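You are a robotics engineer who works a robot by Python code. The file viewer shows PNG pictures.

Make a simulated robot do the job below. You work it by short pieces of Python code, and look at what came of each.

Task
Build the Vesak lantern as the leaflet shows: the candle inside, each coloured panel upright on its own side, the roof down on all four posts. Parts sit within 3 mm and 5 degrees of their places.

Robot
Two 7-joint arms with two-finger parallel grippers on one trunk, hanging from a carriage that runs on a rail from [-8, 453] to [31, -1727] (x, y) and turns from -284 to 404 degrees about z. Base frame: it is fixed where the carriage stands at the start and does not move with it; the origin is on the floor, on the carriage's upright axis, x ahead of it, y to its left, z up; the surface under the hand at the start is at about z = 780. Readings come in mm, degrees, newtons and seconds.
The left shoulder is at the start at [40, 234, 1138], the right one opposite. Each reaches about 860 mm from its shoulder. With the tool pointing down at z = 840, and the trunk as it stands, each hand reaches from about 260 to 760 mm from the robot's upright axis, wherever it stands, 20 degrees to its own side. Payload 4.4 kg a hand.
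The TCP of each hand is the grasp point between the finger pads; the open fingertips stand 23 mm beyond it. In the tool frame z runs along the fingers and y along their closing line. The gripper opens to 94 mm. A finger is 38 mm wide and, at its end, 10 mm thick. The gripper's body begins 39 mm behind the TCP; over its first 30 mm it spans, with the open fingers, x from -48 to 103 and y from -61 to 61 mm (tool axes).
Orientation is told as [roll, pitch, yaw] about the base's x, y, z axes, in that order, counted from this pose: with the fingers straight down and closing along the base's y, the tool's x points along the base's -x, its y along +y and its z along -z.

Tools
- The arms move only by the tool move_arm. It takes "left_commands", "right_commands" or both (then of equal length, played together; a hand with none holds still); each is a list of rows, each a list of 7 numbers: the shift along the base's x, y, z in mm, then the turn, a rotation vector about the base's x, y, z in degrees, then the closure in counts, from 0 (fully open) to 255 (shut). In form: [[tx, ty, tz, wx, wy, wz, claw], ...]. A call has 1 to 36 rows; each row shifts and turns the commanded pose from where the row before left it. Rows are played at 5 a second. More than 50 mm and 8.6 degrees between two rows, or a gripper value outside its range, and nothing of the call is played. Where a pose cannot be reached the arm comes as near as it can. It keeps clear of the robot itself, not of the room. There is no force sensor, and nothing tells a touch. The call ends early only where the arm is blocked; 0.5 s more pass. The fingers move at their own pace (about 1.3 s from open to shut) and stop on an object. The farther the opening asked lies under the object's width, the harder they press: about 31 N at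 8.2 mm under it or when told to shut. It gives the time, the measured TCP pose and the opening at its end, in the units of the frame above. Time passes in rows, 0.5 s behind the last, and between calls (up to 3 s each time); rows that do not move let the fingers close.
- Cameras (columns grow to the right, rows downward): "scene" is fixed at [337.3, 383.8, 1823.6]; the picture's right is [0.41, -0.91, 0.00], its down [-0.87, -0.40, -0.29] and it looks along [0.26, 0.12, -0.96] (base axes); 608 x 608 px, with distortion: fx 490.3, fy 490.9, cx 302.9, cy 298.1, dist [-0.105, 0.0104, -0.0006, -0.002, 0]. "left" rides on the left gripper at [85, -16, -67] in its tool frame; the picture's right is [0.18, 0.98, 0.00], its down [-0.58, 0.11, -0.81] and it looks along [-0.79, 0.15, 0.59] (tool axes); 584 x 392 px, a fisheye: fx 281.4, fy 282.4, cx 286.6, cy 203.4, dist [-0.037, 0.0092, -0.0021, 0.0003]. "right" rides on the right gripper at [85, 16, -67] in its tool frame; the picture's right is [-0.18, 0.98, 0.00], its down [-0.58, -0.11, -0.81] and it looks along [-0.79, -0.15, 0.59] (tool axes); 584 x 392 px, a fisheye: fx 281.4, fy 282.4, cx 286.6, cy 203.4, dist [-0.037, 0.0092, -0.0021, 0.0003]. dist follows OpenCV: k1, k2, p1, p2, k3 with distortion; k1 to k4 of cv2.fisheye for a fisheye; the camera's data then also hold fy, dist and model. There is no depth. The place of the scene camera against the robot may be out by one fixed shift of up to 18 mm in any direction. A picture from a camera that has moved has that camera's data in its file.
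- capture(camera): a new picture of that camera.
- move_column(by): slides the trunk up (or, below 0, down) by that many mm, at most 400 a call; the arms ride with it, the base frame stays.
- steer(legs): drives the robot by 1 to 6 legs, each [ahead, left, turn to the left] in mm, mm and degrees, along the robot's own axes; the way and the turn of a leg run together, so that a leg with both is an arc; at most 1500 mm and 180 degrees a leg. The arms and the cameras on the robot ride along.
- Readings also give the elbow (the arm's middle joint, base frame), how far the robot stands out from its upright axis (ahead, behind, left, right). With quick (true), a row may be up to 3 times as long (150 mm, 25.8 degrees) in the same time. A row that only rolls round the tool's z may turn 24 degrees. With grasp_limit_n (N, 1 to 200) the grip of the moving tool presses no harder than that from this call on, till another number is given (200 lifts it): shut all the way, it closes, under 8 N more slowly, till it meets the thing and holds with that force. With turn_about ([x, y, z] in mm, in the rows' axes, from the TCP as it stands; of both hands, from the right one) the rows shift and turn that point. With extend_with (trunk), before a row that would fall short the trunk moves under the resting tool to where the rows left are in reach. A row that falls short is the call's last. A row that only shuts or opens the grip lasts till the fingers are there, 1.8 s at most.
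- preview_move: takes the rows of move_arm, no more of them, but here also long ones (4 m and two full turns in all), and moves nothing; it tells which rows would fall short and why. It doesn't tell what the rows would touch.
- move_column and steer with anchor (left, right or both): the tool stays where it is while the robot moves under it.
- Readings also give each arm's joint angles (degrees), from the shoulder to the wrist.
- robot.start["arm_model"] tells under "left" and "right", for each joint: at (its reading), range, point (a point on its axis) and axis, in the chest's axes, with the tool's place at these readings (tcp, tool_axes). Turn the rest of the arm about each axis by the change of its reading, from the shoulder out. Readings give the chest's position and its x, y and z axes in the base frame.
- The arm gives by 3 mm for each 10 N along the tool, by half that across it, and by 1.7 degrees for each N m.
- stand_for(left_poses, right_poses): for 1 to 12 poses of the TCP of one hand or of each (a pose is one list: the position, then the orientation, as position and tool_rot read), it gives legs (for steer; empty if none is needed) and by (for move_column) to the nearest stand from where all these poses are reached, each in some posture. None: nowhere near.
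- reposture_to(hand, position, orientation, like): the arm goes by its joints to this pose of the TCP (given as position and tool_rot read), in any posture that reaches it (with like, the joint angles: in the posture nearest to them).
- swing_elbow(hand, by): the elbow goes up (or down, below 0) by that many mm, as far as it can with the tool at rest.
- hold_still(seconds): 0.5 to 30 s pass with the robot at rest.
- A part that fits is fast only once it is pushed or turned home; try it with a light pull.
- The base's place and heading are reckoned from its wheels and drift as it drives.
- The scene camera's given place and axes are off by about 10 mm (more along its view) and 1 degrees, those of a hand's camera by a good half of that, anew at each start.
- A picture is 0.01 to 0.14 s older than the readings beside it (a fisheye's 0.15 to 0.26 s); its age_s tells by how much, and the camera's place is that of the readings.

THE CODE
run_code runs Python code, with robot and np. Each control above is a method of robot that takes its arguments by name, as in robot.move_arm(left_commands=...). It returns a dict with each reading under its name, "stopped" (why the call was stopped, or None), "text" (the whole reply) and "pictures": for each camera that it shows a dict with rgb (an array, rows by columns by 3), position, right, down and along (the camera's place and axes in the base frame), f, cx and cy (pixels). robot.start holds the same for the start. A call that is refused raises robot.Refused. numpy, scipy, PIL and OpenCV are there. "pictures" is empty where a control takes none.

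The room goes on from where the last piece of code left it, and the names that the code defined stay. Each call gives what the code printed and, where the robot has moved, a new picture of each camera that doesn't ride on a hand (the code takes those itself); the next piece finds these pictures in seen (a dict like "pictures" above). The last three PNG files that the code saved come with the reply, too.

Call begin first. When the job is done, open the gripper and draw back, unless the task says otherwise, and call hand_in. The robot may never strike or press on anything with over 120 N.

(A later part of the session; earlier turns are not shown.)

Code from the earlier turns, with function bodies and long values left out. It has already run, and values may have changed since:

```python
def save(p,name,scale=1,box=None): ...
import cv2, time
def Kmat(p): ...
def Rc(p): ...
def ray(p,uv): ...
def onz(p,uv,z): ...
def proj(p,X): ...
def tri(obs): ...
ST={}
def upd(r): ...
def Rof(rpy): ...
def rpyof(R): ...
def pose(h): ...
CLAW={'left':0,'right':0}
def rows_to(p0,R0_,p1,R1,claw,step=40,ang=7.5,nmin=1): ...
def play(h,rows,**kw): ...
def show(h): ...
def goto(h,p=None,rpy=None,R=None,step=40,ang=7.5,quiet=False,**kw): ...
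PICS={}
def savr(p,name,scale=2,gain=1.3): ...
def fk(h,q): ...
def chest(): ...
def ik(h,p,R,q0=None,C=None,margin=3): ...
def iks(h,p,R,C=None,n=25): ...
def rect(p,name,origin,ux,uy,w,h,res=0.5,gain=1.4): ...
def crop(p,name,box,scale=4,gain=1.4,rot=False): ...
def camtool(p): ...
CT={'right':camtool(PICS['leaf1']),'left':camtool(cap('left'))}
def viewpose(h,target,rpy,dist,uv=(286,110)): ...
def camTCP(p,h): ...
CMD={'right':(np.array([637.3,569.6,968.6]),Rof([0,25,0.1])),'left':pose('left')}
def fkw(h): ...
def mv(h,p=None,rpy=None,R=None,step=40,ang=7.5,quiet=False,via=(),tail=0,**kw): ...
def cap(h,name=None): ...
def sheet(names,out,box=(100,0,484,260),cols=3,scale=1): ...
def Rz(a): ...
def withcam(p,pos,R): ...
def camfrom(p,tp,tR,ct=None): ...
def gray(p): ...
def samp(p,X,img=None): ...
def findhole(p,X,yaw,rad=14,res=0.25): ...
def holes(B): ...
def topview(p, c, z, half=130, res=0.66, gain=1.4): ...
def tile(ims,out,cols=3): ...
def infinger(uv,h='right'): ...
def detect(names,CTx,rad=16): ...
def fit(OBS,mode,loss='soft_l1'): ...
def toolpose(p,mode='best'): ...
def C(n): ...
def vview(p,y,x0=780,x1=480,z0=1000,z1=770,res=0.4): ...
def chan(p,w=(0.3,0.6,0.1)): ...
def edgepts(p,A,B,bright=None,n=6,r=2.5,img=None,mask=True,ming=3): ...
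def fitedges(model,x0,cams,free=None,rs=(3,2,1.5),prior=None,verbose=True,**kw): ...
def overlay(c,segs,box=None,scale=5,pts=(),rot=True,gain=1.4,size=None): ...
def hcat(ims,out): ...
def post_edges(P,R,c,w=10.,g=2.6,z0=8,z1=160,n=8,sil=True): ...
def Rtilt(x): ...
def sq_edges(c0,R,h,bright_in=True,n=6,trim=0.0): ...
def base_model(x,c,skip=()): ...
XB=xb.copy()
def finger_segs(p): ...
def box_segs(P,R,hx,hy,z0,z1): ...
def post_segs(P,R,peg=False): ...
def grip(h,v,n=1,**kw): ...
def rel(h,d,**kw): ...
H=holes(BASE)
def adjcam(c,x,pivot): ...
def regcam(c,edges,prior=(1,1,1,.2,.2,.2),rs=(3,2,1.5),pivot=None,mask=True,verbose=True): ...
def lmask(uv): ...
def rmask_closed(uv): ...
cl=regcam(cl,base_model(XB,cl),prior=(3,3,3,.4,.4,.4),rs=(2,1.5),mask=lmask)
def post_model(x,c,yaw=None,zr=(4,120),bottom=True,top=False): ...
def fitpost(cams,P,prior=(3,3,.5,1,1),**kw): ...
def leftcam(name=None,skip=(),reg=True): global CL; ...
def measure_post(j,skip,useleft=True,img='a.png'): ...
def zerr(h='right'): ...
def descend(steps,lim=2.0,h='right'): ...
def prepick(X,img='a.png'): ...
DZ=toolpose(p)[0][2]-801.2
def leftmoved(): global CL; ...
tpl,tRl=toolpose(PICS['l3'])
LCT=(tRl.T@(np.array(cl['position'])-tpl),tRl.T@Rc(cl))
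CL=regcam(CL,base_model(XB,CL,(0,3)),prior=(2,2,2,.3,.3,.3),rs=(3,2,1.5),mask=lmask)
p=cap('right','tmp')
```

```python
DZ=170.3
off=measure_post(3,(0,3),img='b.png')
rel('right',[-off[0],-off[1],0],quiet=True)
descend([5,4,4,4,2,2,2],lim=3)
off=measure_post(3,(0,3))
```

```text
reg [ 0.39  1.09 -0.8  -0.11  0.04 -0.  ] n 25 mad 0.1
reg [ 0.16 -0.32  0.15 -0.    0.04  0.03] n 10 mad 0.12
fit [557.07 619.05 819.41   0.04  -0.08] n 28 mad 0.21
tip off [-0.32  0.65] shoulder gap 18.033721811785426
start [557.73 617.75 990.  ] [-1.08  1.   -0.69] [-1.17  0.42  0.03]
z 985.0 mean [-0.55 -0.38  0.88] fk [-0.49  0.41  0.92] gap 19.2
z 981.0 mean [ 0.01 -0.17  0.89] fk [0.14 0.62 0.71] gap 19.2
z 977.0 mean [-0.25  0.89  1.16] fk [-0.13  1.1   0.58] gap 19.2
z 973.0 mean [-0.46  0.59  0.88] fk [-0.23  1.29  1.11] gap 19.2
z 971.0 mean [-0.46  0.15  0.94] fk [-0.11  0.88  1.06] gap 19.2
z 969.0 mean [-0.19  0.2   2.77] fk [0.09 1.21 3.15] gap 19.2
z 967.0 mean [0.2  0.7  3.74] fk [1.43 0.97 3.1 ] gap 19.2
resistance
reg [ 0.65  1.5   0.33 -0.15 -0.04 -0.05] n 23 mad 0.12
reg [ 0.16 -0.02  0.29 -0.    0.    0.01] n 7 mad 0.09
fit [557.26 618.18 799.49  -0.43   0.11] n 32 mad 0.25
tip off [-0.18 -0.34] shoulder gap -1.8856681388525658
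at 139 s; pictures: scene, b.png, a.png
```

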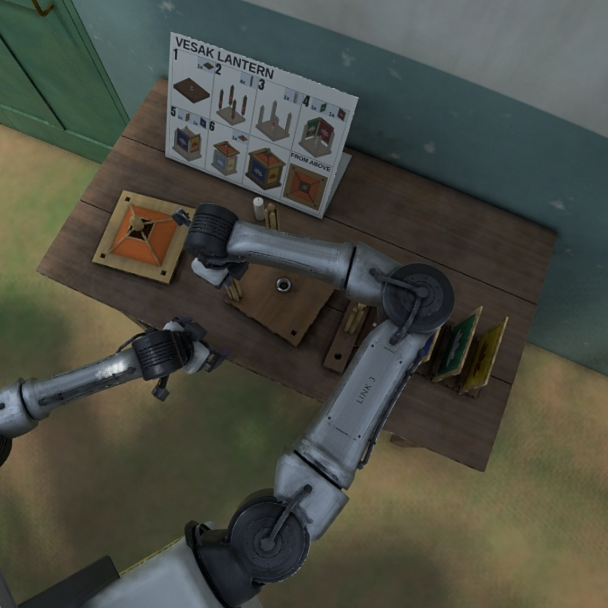

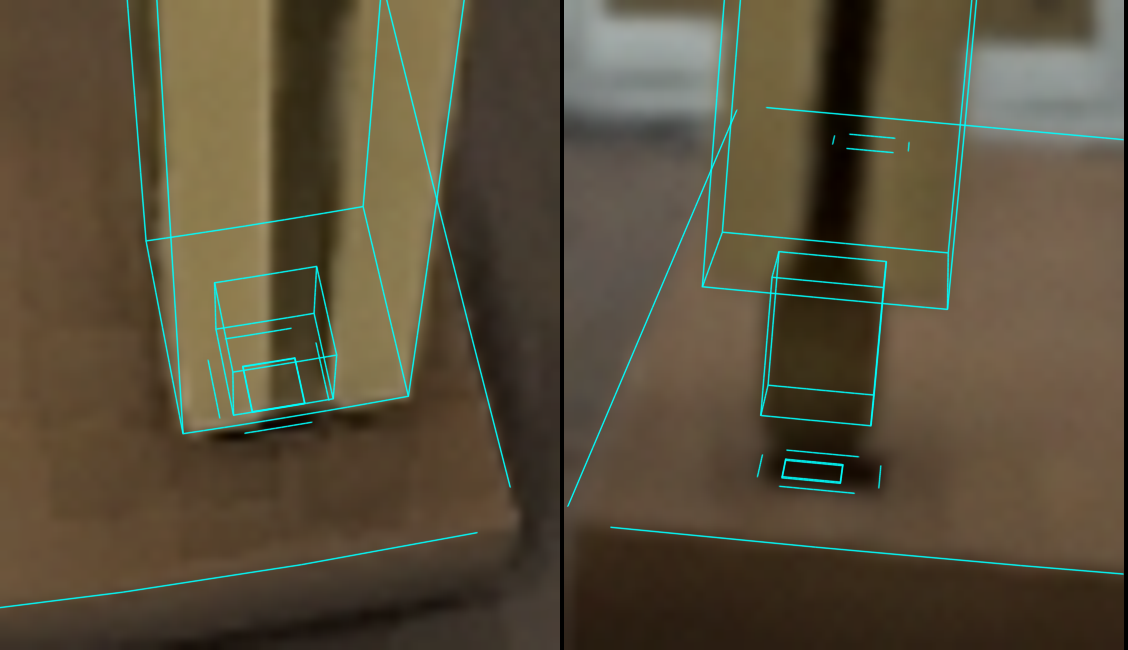

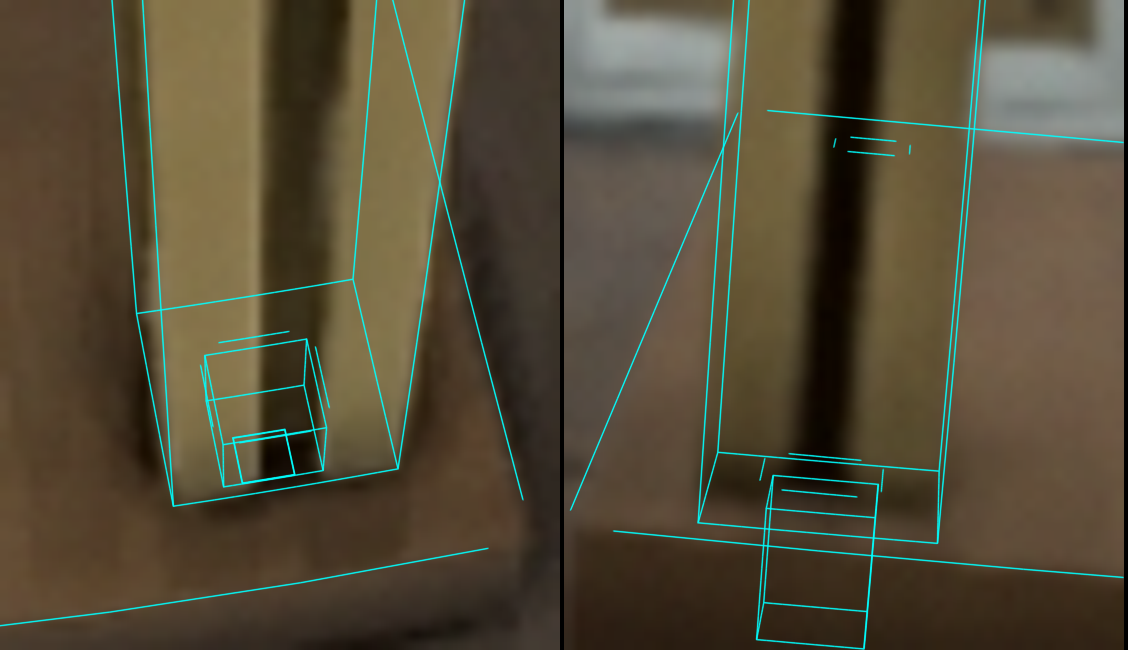

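```python
def release_post():
    e,f=zerr(); rel('right',[0,0,max(0,min(5,(e[2]+f[2])/2-0.5))],step=3,quiet=True)
    grip('right',120,2); rel('right',[0,0,1040-CMD['right'][0][2]],step=25,quiet=True)
release_post()
mv('left',[435,540,850],[0,-25,-22],quiet=True)
mv('right',[620,480,1040],[0,0,-45],quiet=True)
mv('right',[661.8,364.,1030],[0,0,0],quiet=True)
mv('right',[661.8,364.,961.5],step=20,tail=2)
d=prepick(661.6)
```

```text
gap 49.2 err [-1.83  1.75 -0.19] fkerr [-1.13  1.36  0.12]
right cmd [661.8 364.  961.5] [0. 0. 0.] err [-0.3  1.5  0. ] [ 0.1 -0.1  0.1] fkerr [-0.47  0.34 -0.93] gap 49.2 elbz 1126.4
fit [661.18 364.48  -0.31   0.6 ] n 11 mad 0.1
top [661.18 365.35 961.  ] tool [661.6  364.66 961.04] diff [-0.41  0.69]
at 149 s; pictures: scene, a.png
```

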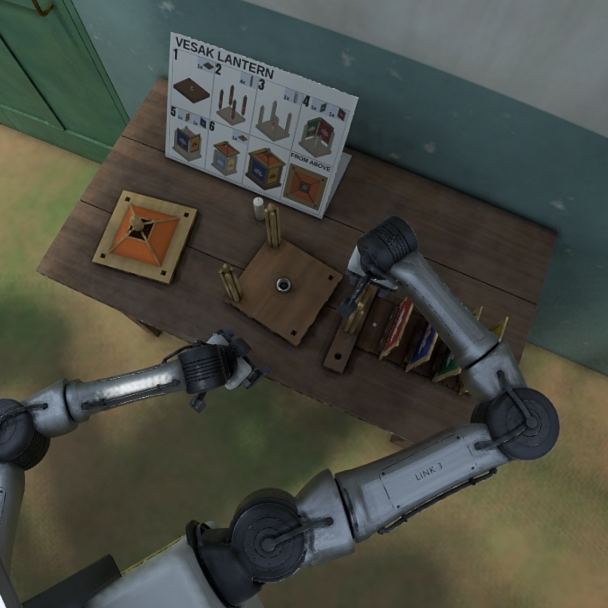

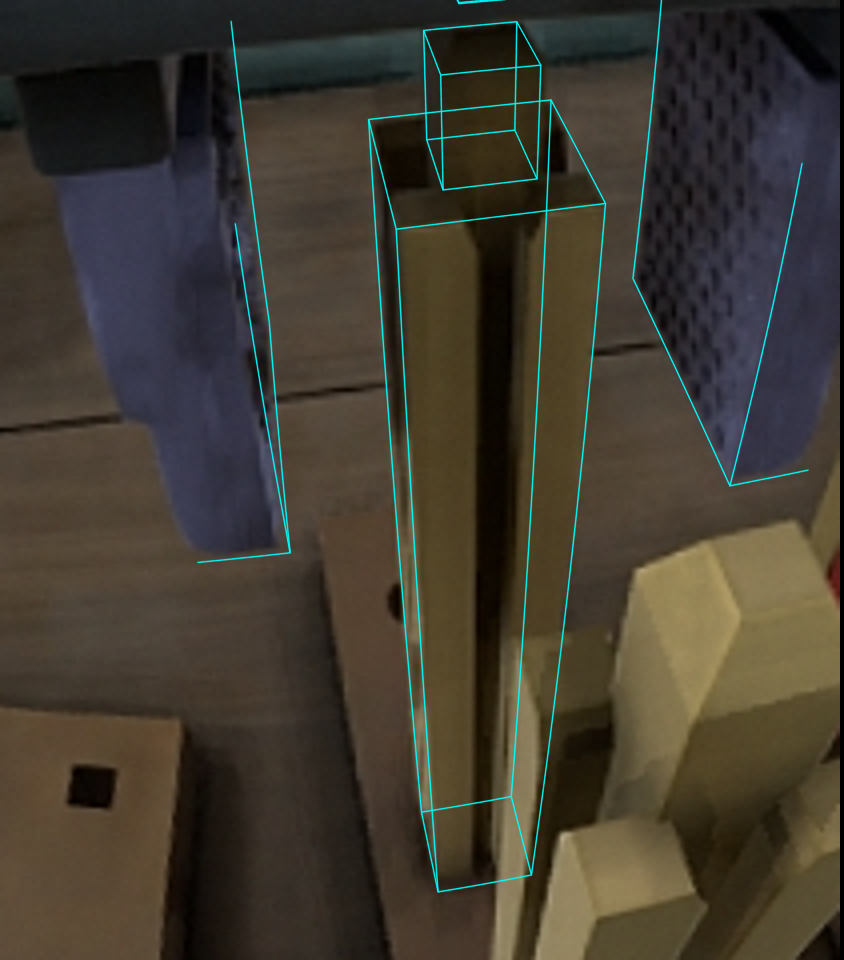

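```python
def slip(a,b,box=(275,195,325,225)):
    A=chan(PICS[a]);B=chan(PICS[b]); x0,y0,x1,y1=box
    T=A[y0:y1,x0:x1]; T=T[:,3:40]; best=[]
    Sx=B[y0-30:y1+10,x0:x1]; r_=cv2.matchTemplate(Sx,T,cv2.TM_CCOEFF_NORMED); i=np.unravel_index(r_.argmax(),r_.shape); return i[0]-30,i[1]-3,r_.max()
def ascend(steps,ref=None,lim=2.2,h='right'):
    e0,f0=zerr(h)
    for d in steps:
        rel(h,[0,0,d],step=3,tail=1,quiet=True); e,f=zerr(h)
        print('z %.1f'%CMD[h][0][2],'mean',e-e0,'fk',f-f0,'gap',ST[h+'_finger_gap'],slip(ref,'last') if ref else '')
        if (e[2]-e0[2]+f[2]-f0[2])/2<-lim: print('held back'); return False
    return True
mv('right',CMD['right'][0]+[-0.2,0.2,0],[0,0,0.3],quiet=True)
grip('right',255,3); p=cap('right','g5'); DZ=toolpose(p)[0][2]-801.2; print('DZ',DZ)
ok=ascend([3,3,3,4,4,5],'g5')
hcat([np.array(crop(PICS[n],None,(230,10,340,260),4,1.4,True)) for n in ['g5','last']],'a.png')
```

```text
gap 19.5 err [0.  1.2 0.5] fkerr [-0.48  0.14 -0.23]
DZ 160.29689302777751
z 964.5 mean [-0.75 -0.78 -0.07] fk [-0.49 -0.53  0.45] gap 19.5 (np.int64(0), np.int64(0), np.float32(0.9878529))
z 967.5 mean [-1.44 -0.86 -0.63] fk [-0.61 -0.86 -0.73] gap 19.5 (np.int64(0), np.int64(0), np.float32(0.9854844))
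z 970.5 mean [-0.92 -0.43  0.31] fk [-0.55 -0.72 -0.3 ] gap 19.5 (np.int64(0), np.int64(0), np.float32(0.9853042))
z 974.5 mean [-0.13  0.16 -0.24] fk [ 0.52 -0.55 -0.11] gap 19.5 (np.int64(0), np.int64(0), np.float32(0.98686236))
z 978.5 mean [ 0.04 -0.45 -0.91] fk [ 0.26 -0.19 -0.57] gap 19.5 (np.int64(0), np.int64(0), np.float32(0.9830377))
z 983.5 mean [-0.03  0.26 -0.86] fk [ 0.9   0.56 -0.8 ] gap 19.5 (np.int64(0), np.int64(0), np.float32(0.97559464))
at 155 s; pictures: scene, a.png
```

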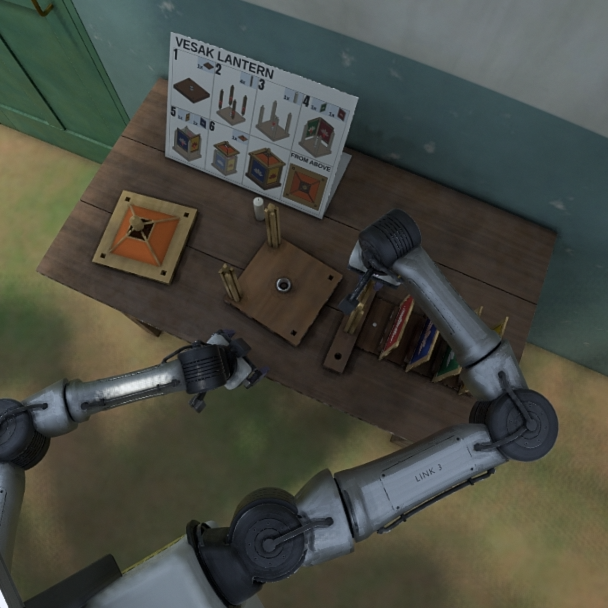

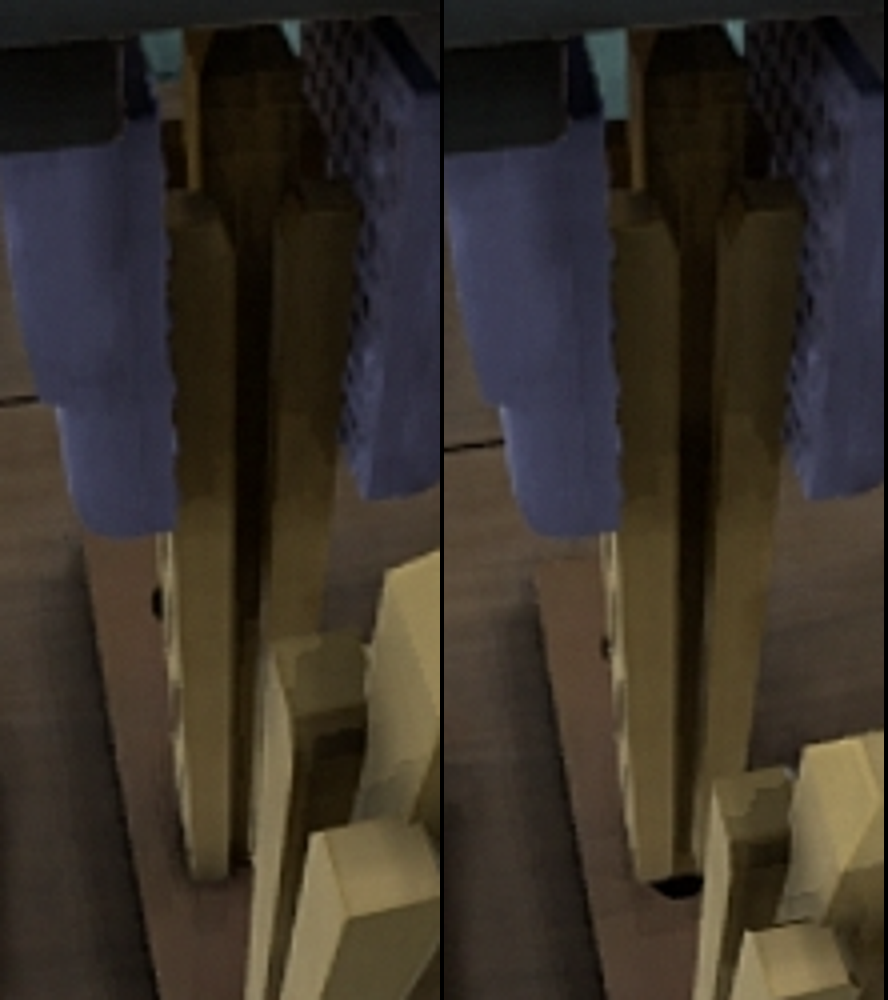

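```python
mv('right',[661.6,364.2,1015],step=15,quiet=True)
mv('right',[H[1][0],H[1][1],1015],[0,0,-8.1],step=25,quiet=True)
mv('right',[H[1][0],H[1][1],1015],[0,0,-98.1],quiet=True)
cap('right','last'); print(slip('g5','last'))
mv('right',[H[1][0]+.5,H[1][1]-.7,986],[0,0,-98.1],step=10,tail=2)
leftmoved(); CL=regcam(CL,base_model(XB,CL,(0,1,3)),prior=(2,2,2,.3,.3,.3),rs=(3,2,1.5),mask=lmask)
off=measure_post(1,(0,1,3))
crop(CL,'b.png',(0,0,584,280),2,1.2,True);
```

```text
(np.int64(0), np.int64(0), np.float32(0.73396003))
right cmd [684.62 449.04 986.  ] [  0.    0.  -98.1] err [ 0.08  1.76 -1.2 ] [0.23 0.17 0.  ] fkerr [ 0.21  0.83 -0.69] gap 19.5 elbz 1137.8
reg [ 0.68 -0.43  0.18 -0.19  0.25  0.06] n 20 mad 0.09
reg [-0.59  0.53  0.04  0.14  0.13 -0.01] n 19 mad 0.03
reg [ 0.11 -0.02  0.08 -0.03  0.04  0.01] n 20 mad 0.11
fit [683.32 450.41 824.96  -0.1    0.38] n 26 mad 0.15
tip off [-0.9   0.64] shoulder gap 23.58772006865661
at 161 s; pictures: scene, a.png, b.png
```

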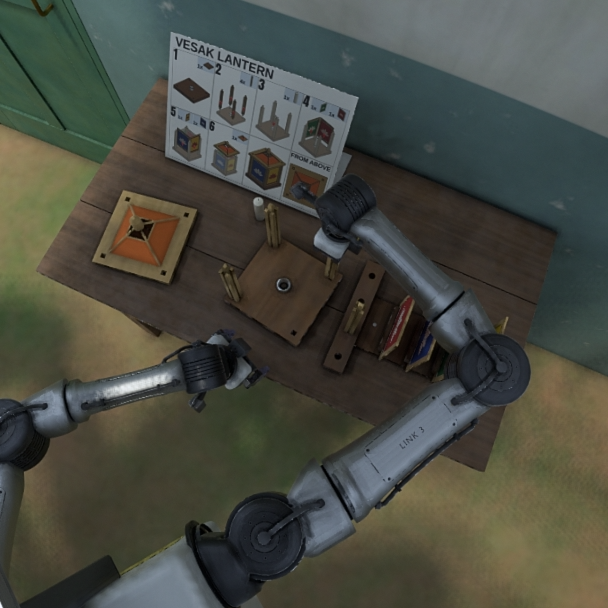

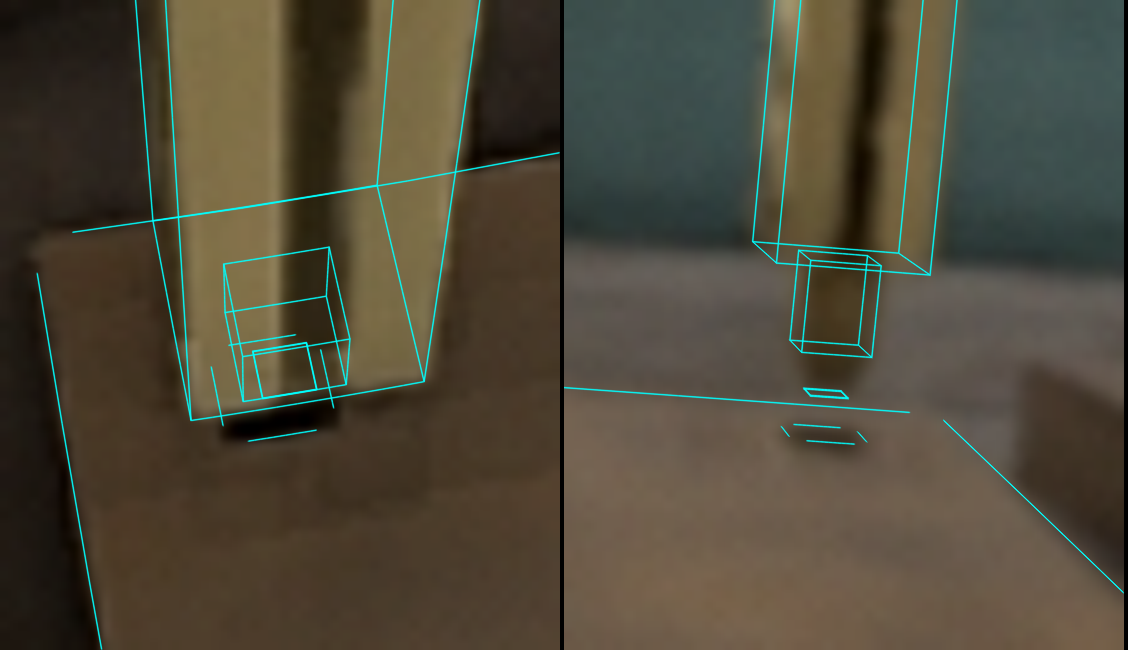

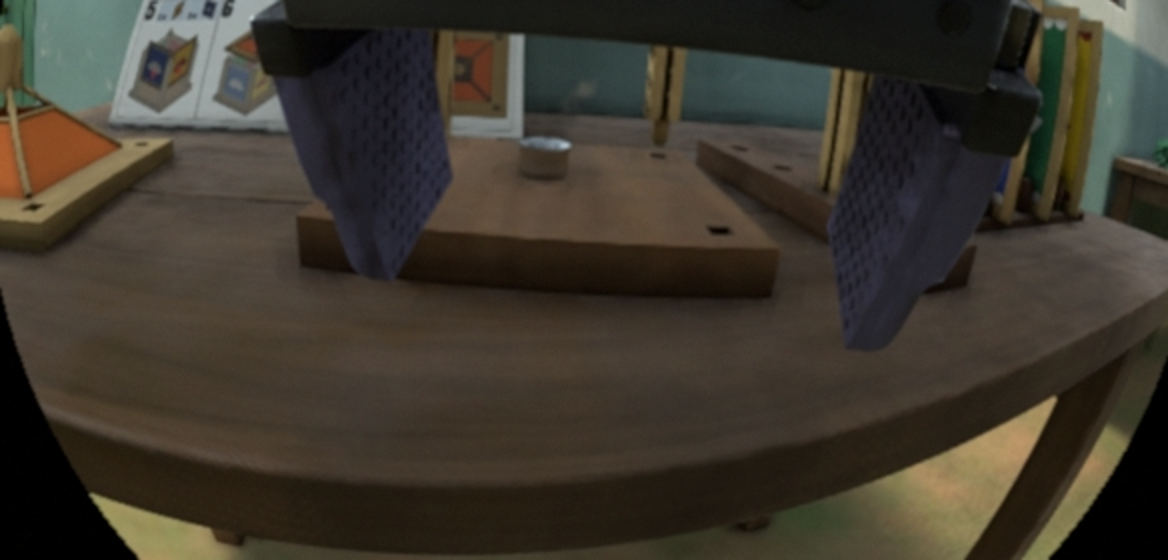

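```python
rel('right',[-off[0],-off[1],-3],step=3,quiet=True,tail=1)
off=measure_post(1,(0,1,3),img='b.png')
rel('right',[-off[0]*.8,-off[1]*.8,0],quiet=True)
descend([5,4,4,4,4,2,2,2],lim=3.2)
off=measure_post(1,(0,1,3))
```

```text
reg [-0.39  0.9  -0.21  0.08  0.1  -0.05] n 19 mad 0.04
reg [ 0.24  0.11 -0.   -0.04  0.01 -0.03] n 20 mad 0.07
fit [683.34 450.31 822.54  -0.12   0.33] n 26 mad 0.13
tip off [-0.86  0.53] shoulder gap 21.16391903461556
start [686.21 447.98 983.  ] [-0.16  1.61 -0.2 ] [0.35 1.39 0.48]
z 978.0 mean [ 0.06 -0.13  0.32] fk [ 0.   -0.16 -0.5 ] gap 19.5
z 974.0 mean [-0.24 -0.91  0.21] fk [-0.43 -0.25 -0.18] gap 19.5
z 970.0 mean [ 0.04 -0.7   0.24] fk [-0.12  0.03  0.09] gap 19.5
z 966.0 mean [-0.23 -1.21  0.39] fk [-0.16 -1.17 -0.07] gap 19.5
z 962.0 mean [ 0.03 -0.22  0.08] fk [-0.27 -0.46 -0.42] gap 19.5
z 960.0 mean [-0.38 -0.7   1.13] fk [-0.23 -0.46  0.97] gap 19.5
z 958.0 mean [-0.15 -0.72  3.03] fk [-0.31 -0.6   2.68] gap 19.5
z 956.0 mean [ 0.24 -0.46  4.86] fk [ 0.65 -0.37  4.76] gap 19.5
resistance
reg [-0.33  0.69  0.24  0.15  0.07 -0.09] n 18 mad 0.06
reg [ 0.51 -0.09  0.58 -0.07  0.12  0.02] n 20 mad 0.11
fit [684.29 449.31 799.87  -0.41   0.71] n 29 mad 0.15
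tip off [-0.01 -0.54] shoulder gap -1.5107794572065814
at 167 s; pictures: scene, b.png, a.png
```

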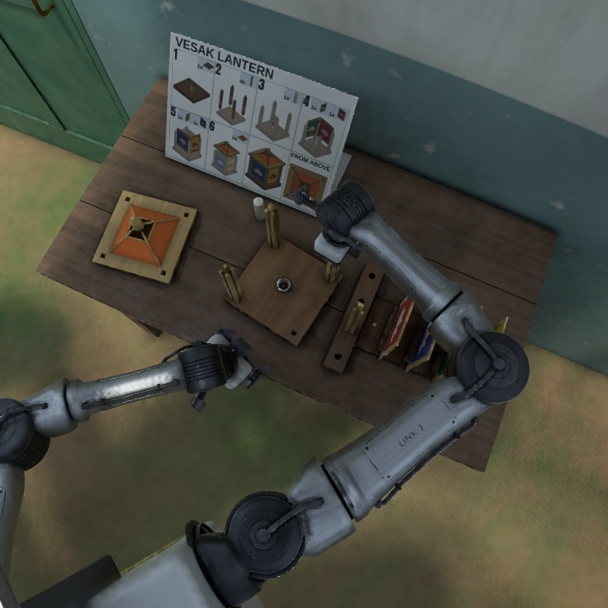

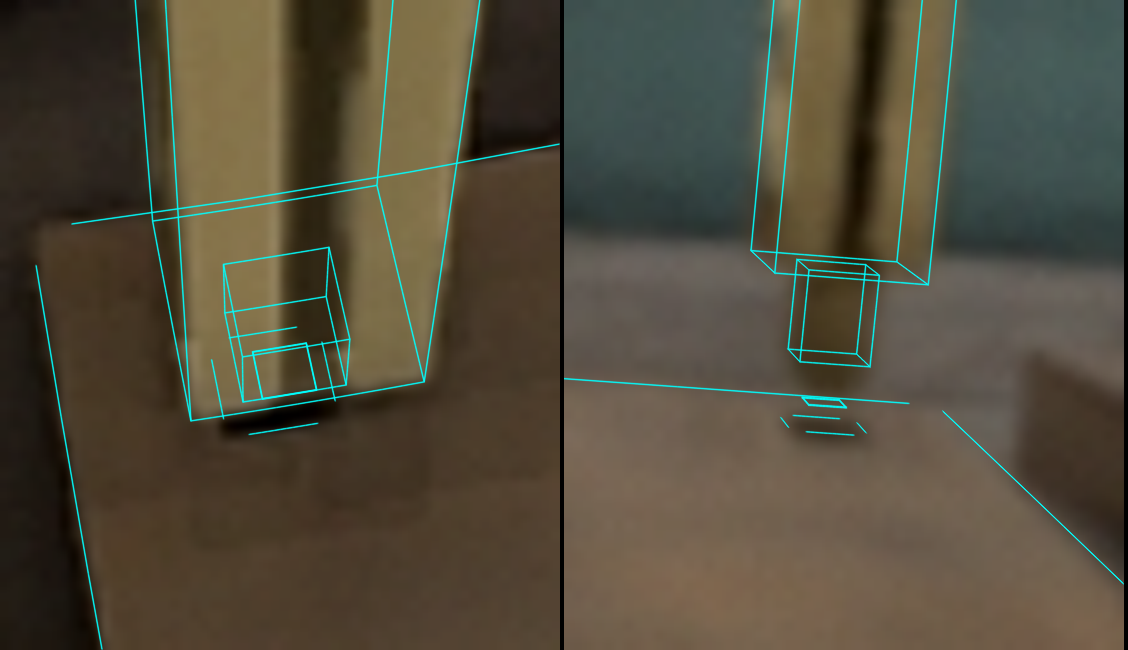

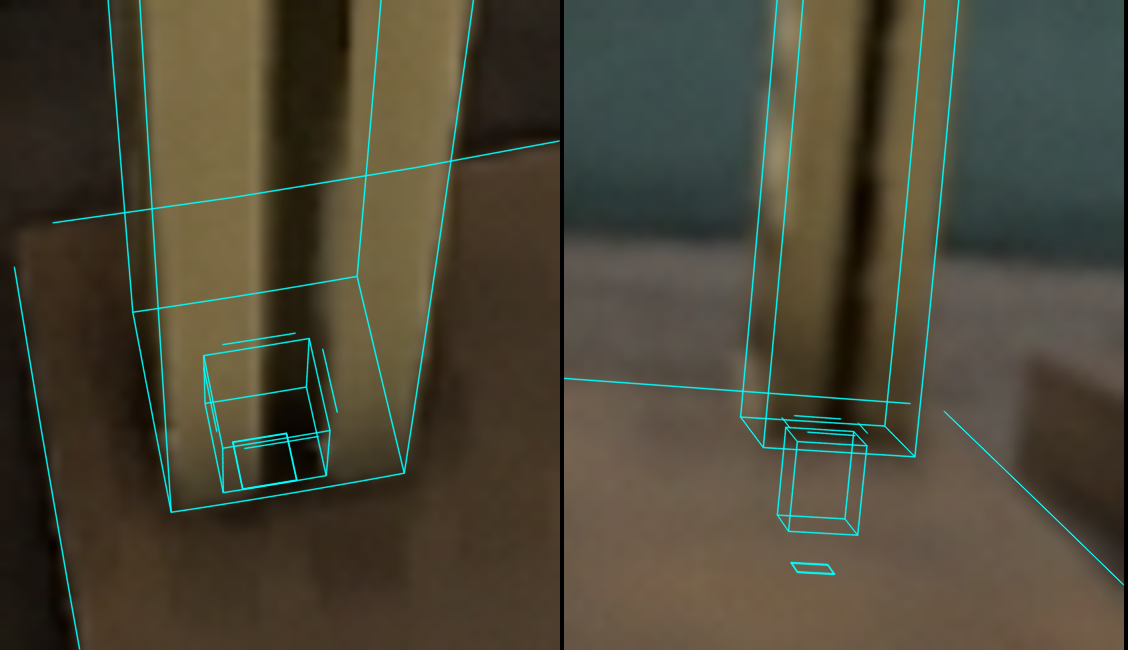

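```python
release_post()
mv('right',[630,400,1040],[0,0,-45],quiet=True)
mv('right',[595.8,363.6,1030],[0,0,0],quiet=True)
mv('right',[595.8,363.6,961.5],step=20,tail=2)
d=prepick(595.6)
```

```text
gap 49.5 err [-1.01  1.12  1.15] fkerr [-0.14  0.67  0.41]
right cmd [595.8 363.6 961.5] [0. 0. 0.] err [ 0.1  2.2 -0.1] [-0.1 -0.   0.2] fkerr [-0.31  0.53  1.36] gap 49.5 elbz 1152.0
fit [596.98 364.99   0.46   1.45] n 13 mad 0.89
top [596.98 363.71 960.99] tool [595.53 364.62 961.74] diff [ 1.46 -0.91]
at 175 s; pictures: scene, a.png
```

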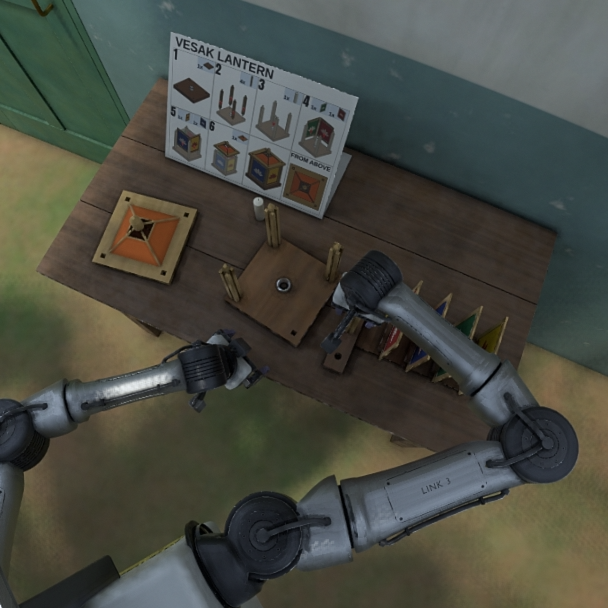

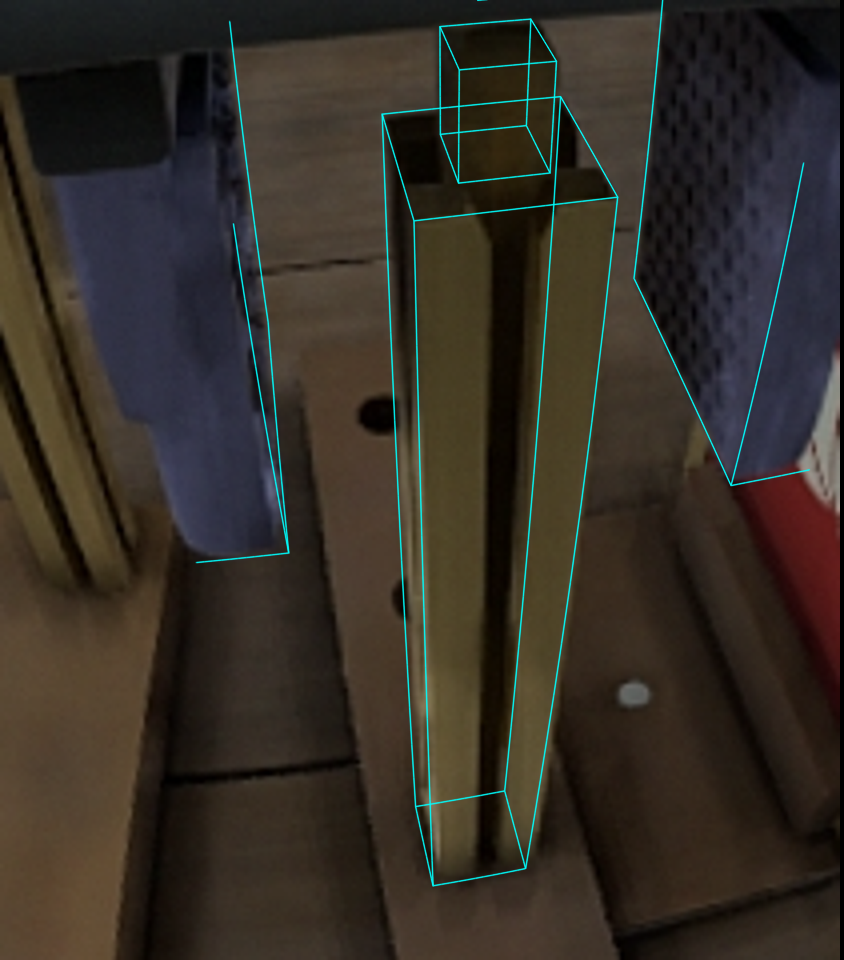

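```python
mv('right',CMD['right'][0]+[0.3,-1.6,0],[0,0,0.],quiet=True)
grip('right',255,3); p=cap('right','g6'); DZ=toolpose(p)[0][2]-801.2; print('DZ',DZ)
ok=ascend([3,3,3,4,4,5],'g6')
hcat([np.array(crop(PICS[n],None,(230,10,340,260),4,1.4,True)) for n in ['g6','last']],'a.png')
```

```text
gap 19.3 err [-1.7  1.2  0.7] fkerr [-0.7   0.76  1.11]
DZ 160.15375809486602
z 964.5 mean [-0.47  0.16  0.18] fk [0.13 0.27 0.07] gap 19.3 (np.int64(0), np.int64(0), np.float32(0.9864876))
z 967.5 mean [-0.57  0.51 -0.04] fk [-0.16  0.34  0.4 ] gap 19.3 (np.int64(0), np.int64(0), np.float32(0.9919963))
z 970.5 mean [ 0.57  0.87 -0.23] fk [ 0.8   0.56 -0.14] gap 19.3 (np.int64(0), np.int64(0), np.float32(0.9776399))
z 974.5 mean [ 0.05 -0.03  0.71] fk [ 0.34 -0.8   1.  ] gap 19.3 (np.int64(0), np.int64(0), np.float32(0.9784457))
z 978.5 mean [-0.37 -0.71  1.57] fk [-0.18 -0.43  1.26] gap 19.3 (np.int64(0), np.int64(0), np.float32(0.9687185))
z 983.5 mean [ 0.35 -0.74  0.04] fk [ 0.06  0.52 -1.43] gap 19.3 (np.int64(0), np.int64(0), np.float32(0.95757765))
at 181 s; pictures: scene, a.png
```

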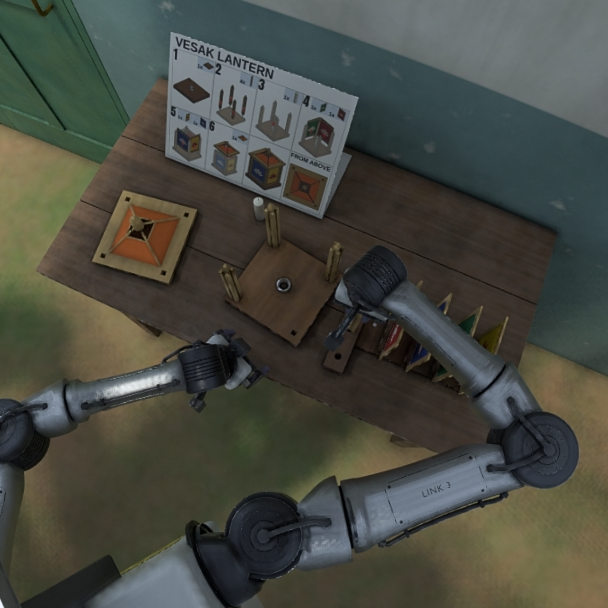

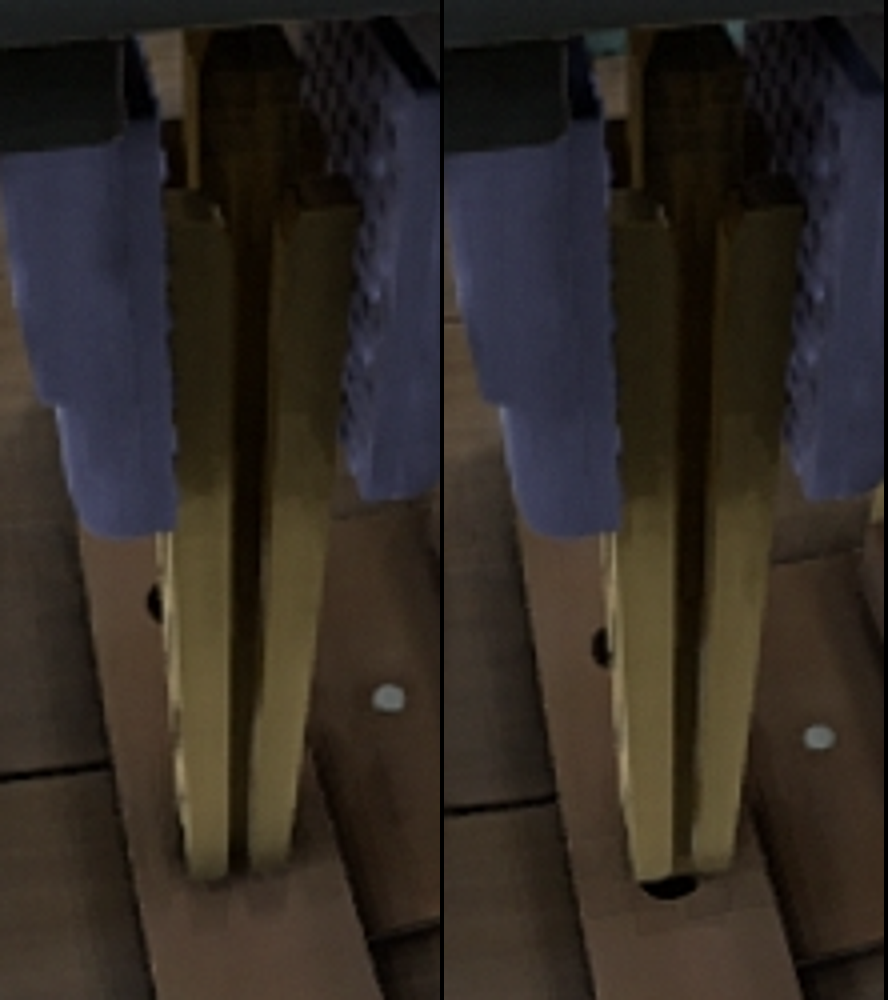

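```python
rel('right',[0,0,1015-CMD['right'][0][2]],step=15,quiet=True)
mv('right',[H[2][0],H[2][1],1015],[0,0,-8.1],step=25,quiet=True)
mv('right',[H[2][0],H[2][1],1015],[0,0,-98.1],quiet=True)
cap('right','last'); print(slip('g6','last'))
mv('right',[H[2][0]+1,H[2][1]-1,984],[0,0,-98.1],step=10,tail=2)
off=measure_post(2,(0,1,2,3))
```

```text
(np.int64(0), np.int64(0), np.float32(0.80425483))
right cmd [537.44 469.72 984.  ] [  0.    0.  -98.1] err [-1.54  0.88 -0.2 ] [-0.28  0.14  0.2 ] fkerr [-0.4   1.28 -1.26] gap 19.3 elbz 1143.8
reg [ 0.32  0.77  0.06  0.13 -0.07  0.06] n 9 mad 0.02
reg [ 0.1   0.09 -0.08 -0.06 -0.01 -0.03] n 11 mad 0.11
fit [536.95 470.04 823.15  -0.39   0.26] n 28 mad 0.15
tip off [ 0.45 -0.78] shoulder gap 21.777003902606452
at 188 s; pictures: scene, a.png
```

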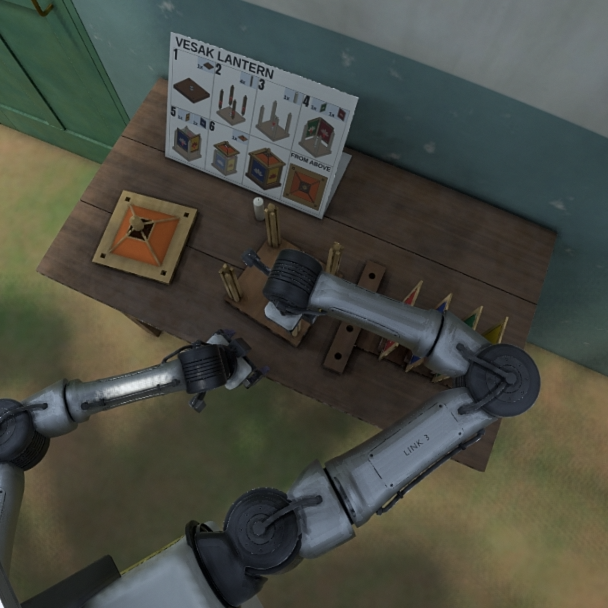

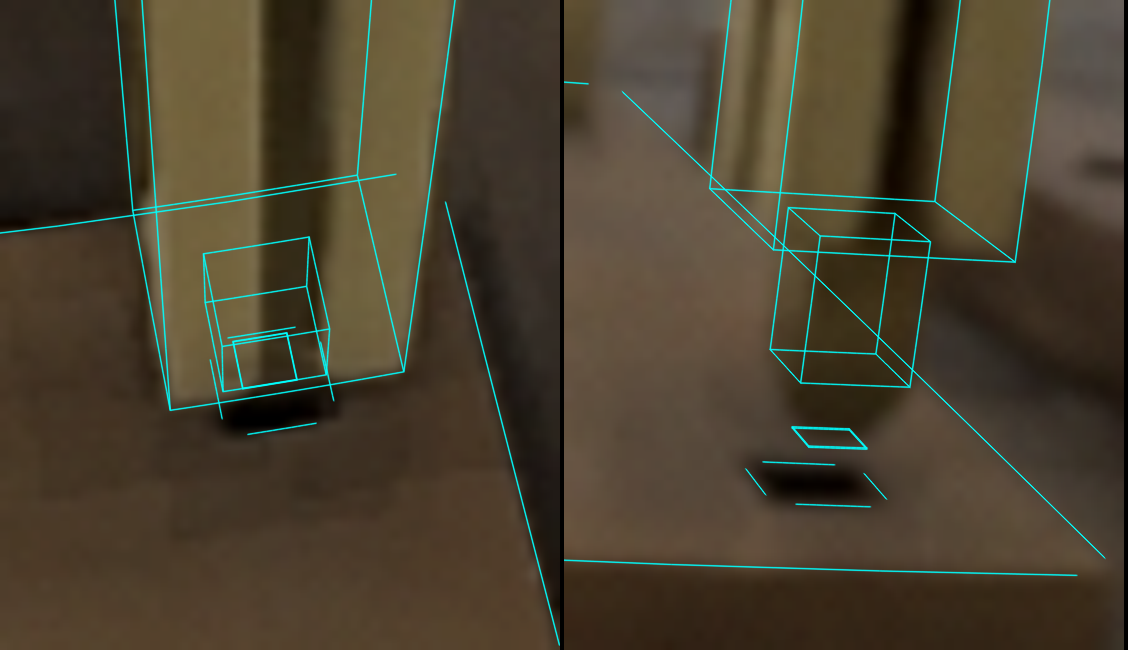

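```python
rel('right',[-off[0],-off[1]+0.2,-1],quiet=True)
descend([5,4,4,4,4,2,2,2],lim=3.2)
off=measure_post(2,(0,1,2,3))
```

```text
start [536.99 470.7  983.  ] [-0.22  1.01  0.05] [-0.18  1.4  -0.44]
z 978.0 mean [-0.82 -0.19 -0.16] fk [-0.93  0.53  0.31] gap 19.3
z 974.0 mean [-0.75 -0.34 -0.01] fk [-0.77 -0.05  0.37] gap 19.3
z 970.0 mean [-0.45 -0.48  0.18] fk [-0.75 -0.55 -0.07] gap 19.3
z 966.0 mean [0.15 0.43 0.02] fk [-0.1   0.44  0.61] gap 19.3
z 962.0 mean [0.48 0.84 0.39] fk [-0.26  1.04  0.28] gap 19.3
z 960.0 mean [-0.07  1.09  0.83] fk [0.07 1.18 0.88] gap 19.3
z 958.0 mean [-0.12  0.56  2.68] fk [-0.44 -0.25  2.46] gap 19.3
z 956.0 mean [0.52 1.01 4.27] fk [-0.53  0.06  4.62] gap 19.3
resistance
reg [-0.02  0.7   0.73  0.06 -0.06 -0.01] n 9 mad 0.03
reg [ 0.77 -0.09  0.85 -0.1   0.23  0.03] n 8 mad 0.09
fit [537.07 471.   799.88  -0.8    0.42] n 32 mad 0.16
tip off [0.52 0.08] shoulder gap -1.499614768518768
at 195 s; pictures: scene, a.png
```

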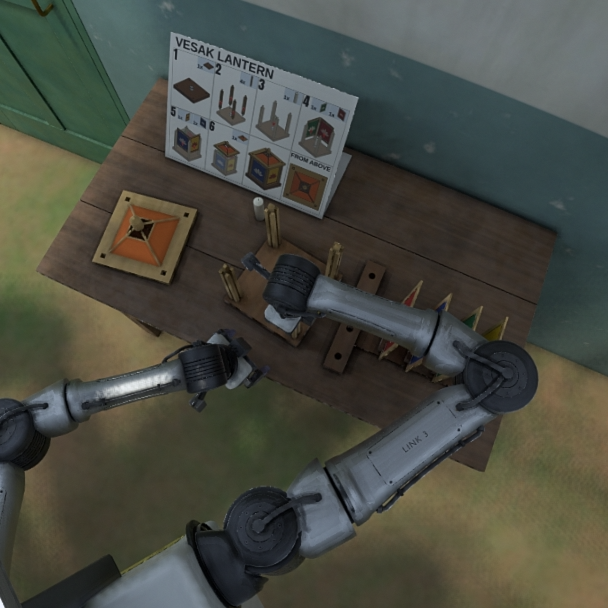

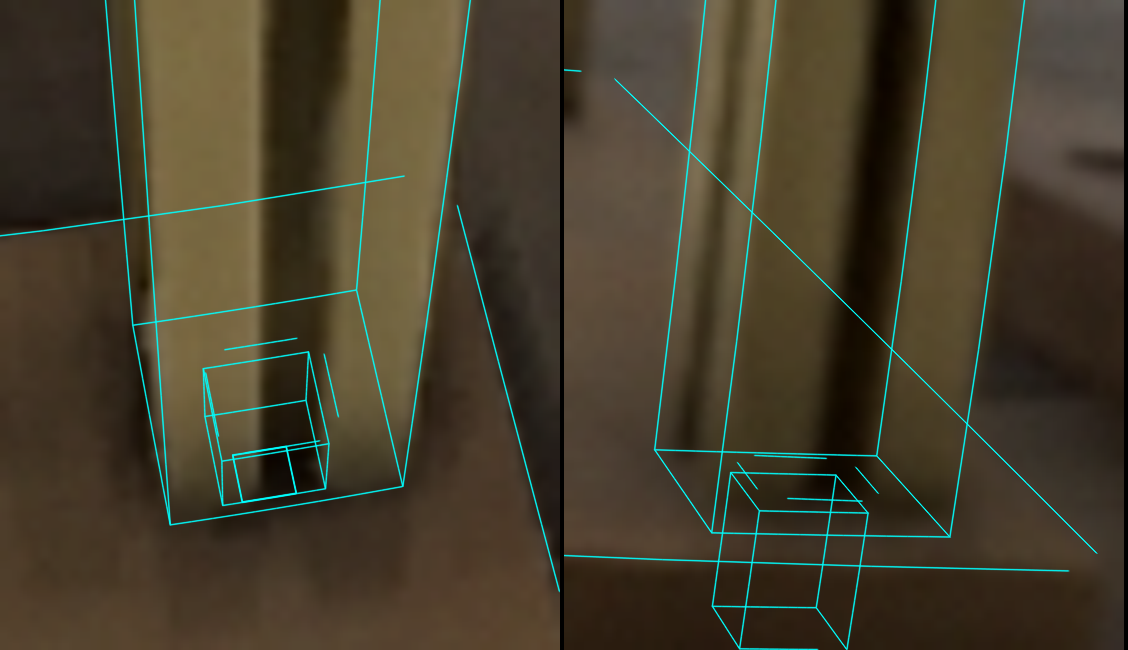

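```python
release_post()
CLAW['right']=0
mv('right',[600,560,1060],[0,0,-45],quiet=True)
mv('right',[700,720,1040],[0,10,-30],quiet=True,tail=1); cap('right','k0')
mv('right',[660,735,960],[0,-5,-30],quiet=True,tail=1); cap('right','k1')
mv('right',[690,760,930],[0,-10,-70],quiet=True,tail=1); cap('right','k2')
sheet(['k0','k1','k2','leaf3'],'a.png',box=(100,0,484,260),cols=2,scale=2)
```

```text
gap 49.8 err [-0.39  3.5  -1.45] fkerr [-0.22  2.42 -0.28]
at 204 s; pictures: scene, a.png
```

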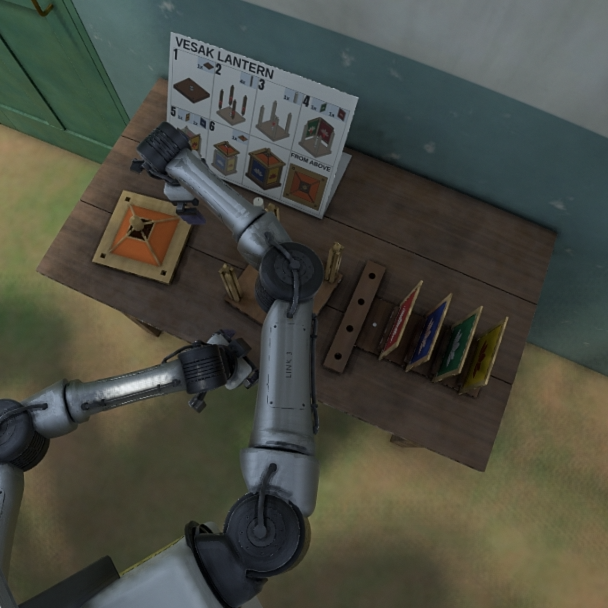

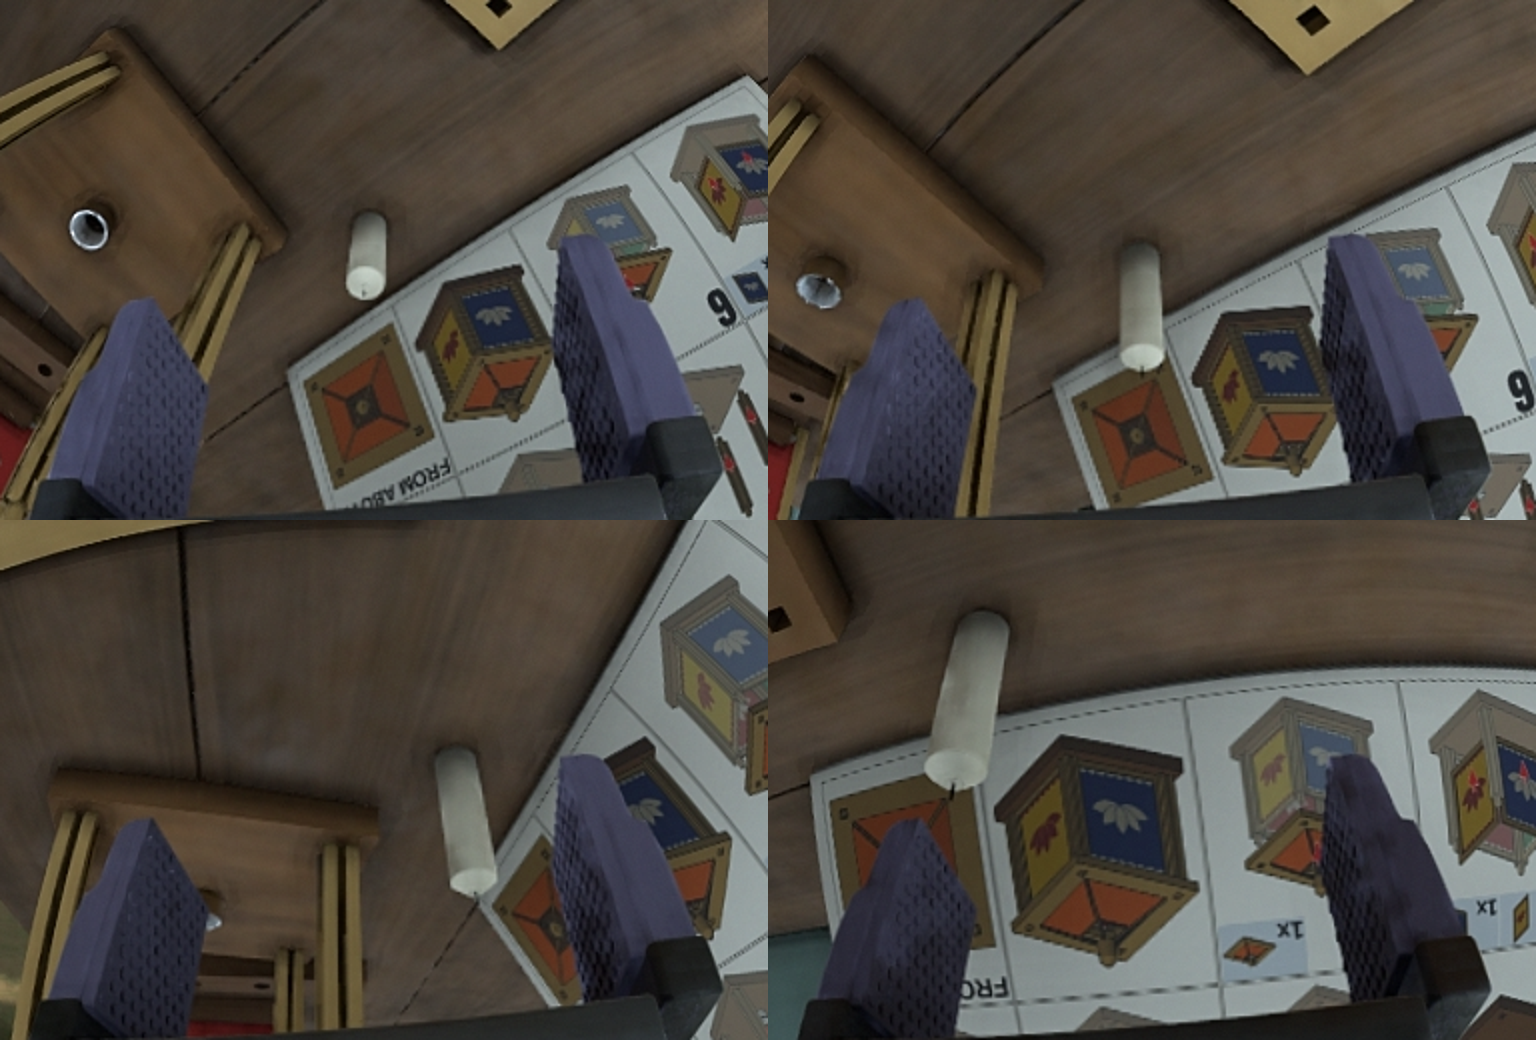

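```python
for n in ['leaf1','leaf2','leaf3','leaf4']:
    p=PICS[n]; p['cmd']=(p['tp'],p['tR']); p['fk']=(p['tp'],p['tR'])
X,res=tri([(C('k0'),(100+365/2-.25,283/2-.25)),(C('k1'),(100+(1142-768)/2-.25,358/2-.25)),(C('k2'),(100+473/2-.25,(882-520)/2-.25)),(C('leaf3'),(100+(955-768)/2-.25,(770-520)/2-.25))]); print(X,res)
def cyl_edges(P,ax,r,z0,z1,c,n=6):
    ax=np.array(ax,float); v=c['_P']-np.array(c['position']); v=v-ax*(v@ax); d=np.linalg.norm(v); v/=d; t=np.cross(ax,v); E_=[]
    for sg in(1,-1):
        o=t*sg*r*np.sqrt(1-(r/d)**2)-v*r*r/d
        E_.append((P+o+ax*z0,P+o+ax*z1,-t*sg,n))
    return E_
def circ_edges(P,r,bright_in=True,n=16,ks=None):
    a=np.linspace(0,2*np.pi,n+1); E_=[]
    for i in (range(n) if ks is None else ks):
        u=lambda t:np.array([np.cos(t),np.sin(t),0]); k=r/np.cos(np.pi/n)**.67
        E_.append((P+k*u(a[i]),P+k*u(a[i+1]),(-1 if bright_in else 1)*u((a[i]+a[i+1])/2),1))
    return E_
cams=[C(n) for n in['k0','k1','k2','c12','c13','c4']]
for c in cams: c['_P']=X
xc,M=fitedges(lambda x,c:cyl_edges(np.array([x[0],x[1],781.]),[0,0,1],x[2],12,45,c,4),[X[0],X[1],11],cams)
CAND=np.array([xc[0],xc[1],781.]); CH=X[2]-781
ims=[overlay(c,[e[:2] for e in cyl_edges(CAND,[0,0,1],xc[2],0,CH,c)+circ_edges(CAND,xc[2])+circ_edges(CAND+[0,0,CH],xc[2])],scale=7) for c in cams[:3]]
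hcat(ims,'a.png')
cams=[C(n) for n in['c0','c1','c3','c4','c5','c7','c8','c14','c13','c15','c2','c6']]
xk,M=fitedges(lambda x,c:circ_edges(np.array(x[:3]),x[3]),[620.8,534,817,15],cams)
CUP=xk[:3].copy()
hcat([overlay(C(n),[e[:2] for e in circ_edges(CUP,xk[3])+circ_edges(np.array([*CUP[:2],801.4]),11.5)],scale=8) for n in ['c14','c13','c0']],'b.png')
print('leaflet',onz(C('k0'),[(100+289/2,370/2),(100+746/2,77/2)],782))
print(tri([(C('leaf1'),(584-745/2,300-85/2)),(C('c9'),(565,144))]))
```

```text
[760.   661.73 857.04] [array([ 0.7, -0.4]), array([-0.4, -1.4]), array([0.5, 0.5]), array([-1.5,  1.6])]
fit [759.61 661.87  10.98] n 46 mad 0.16
fit [620.7  533.93 818.24  14.82] n 189 mad 0.4
leaflet [[817.46 527.02 782.  ]
 [810.33 944.35 782.  ]]
(array([ 992.  ,  519.51, 1023.4 ]), [array([1.7, 0.4]), array([-1.2,  1.8])])
at 204 s; pictures: a.png, b.png
```

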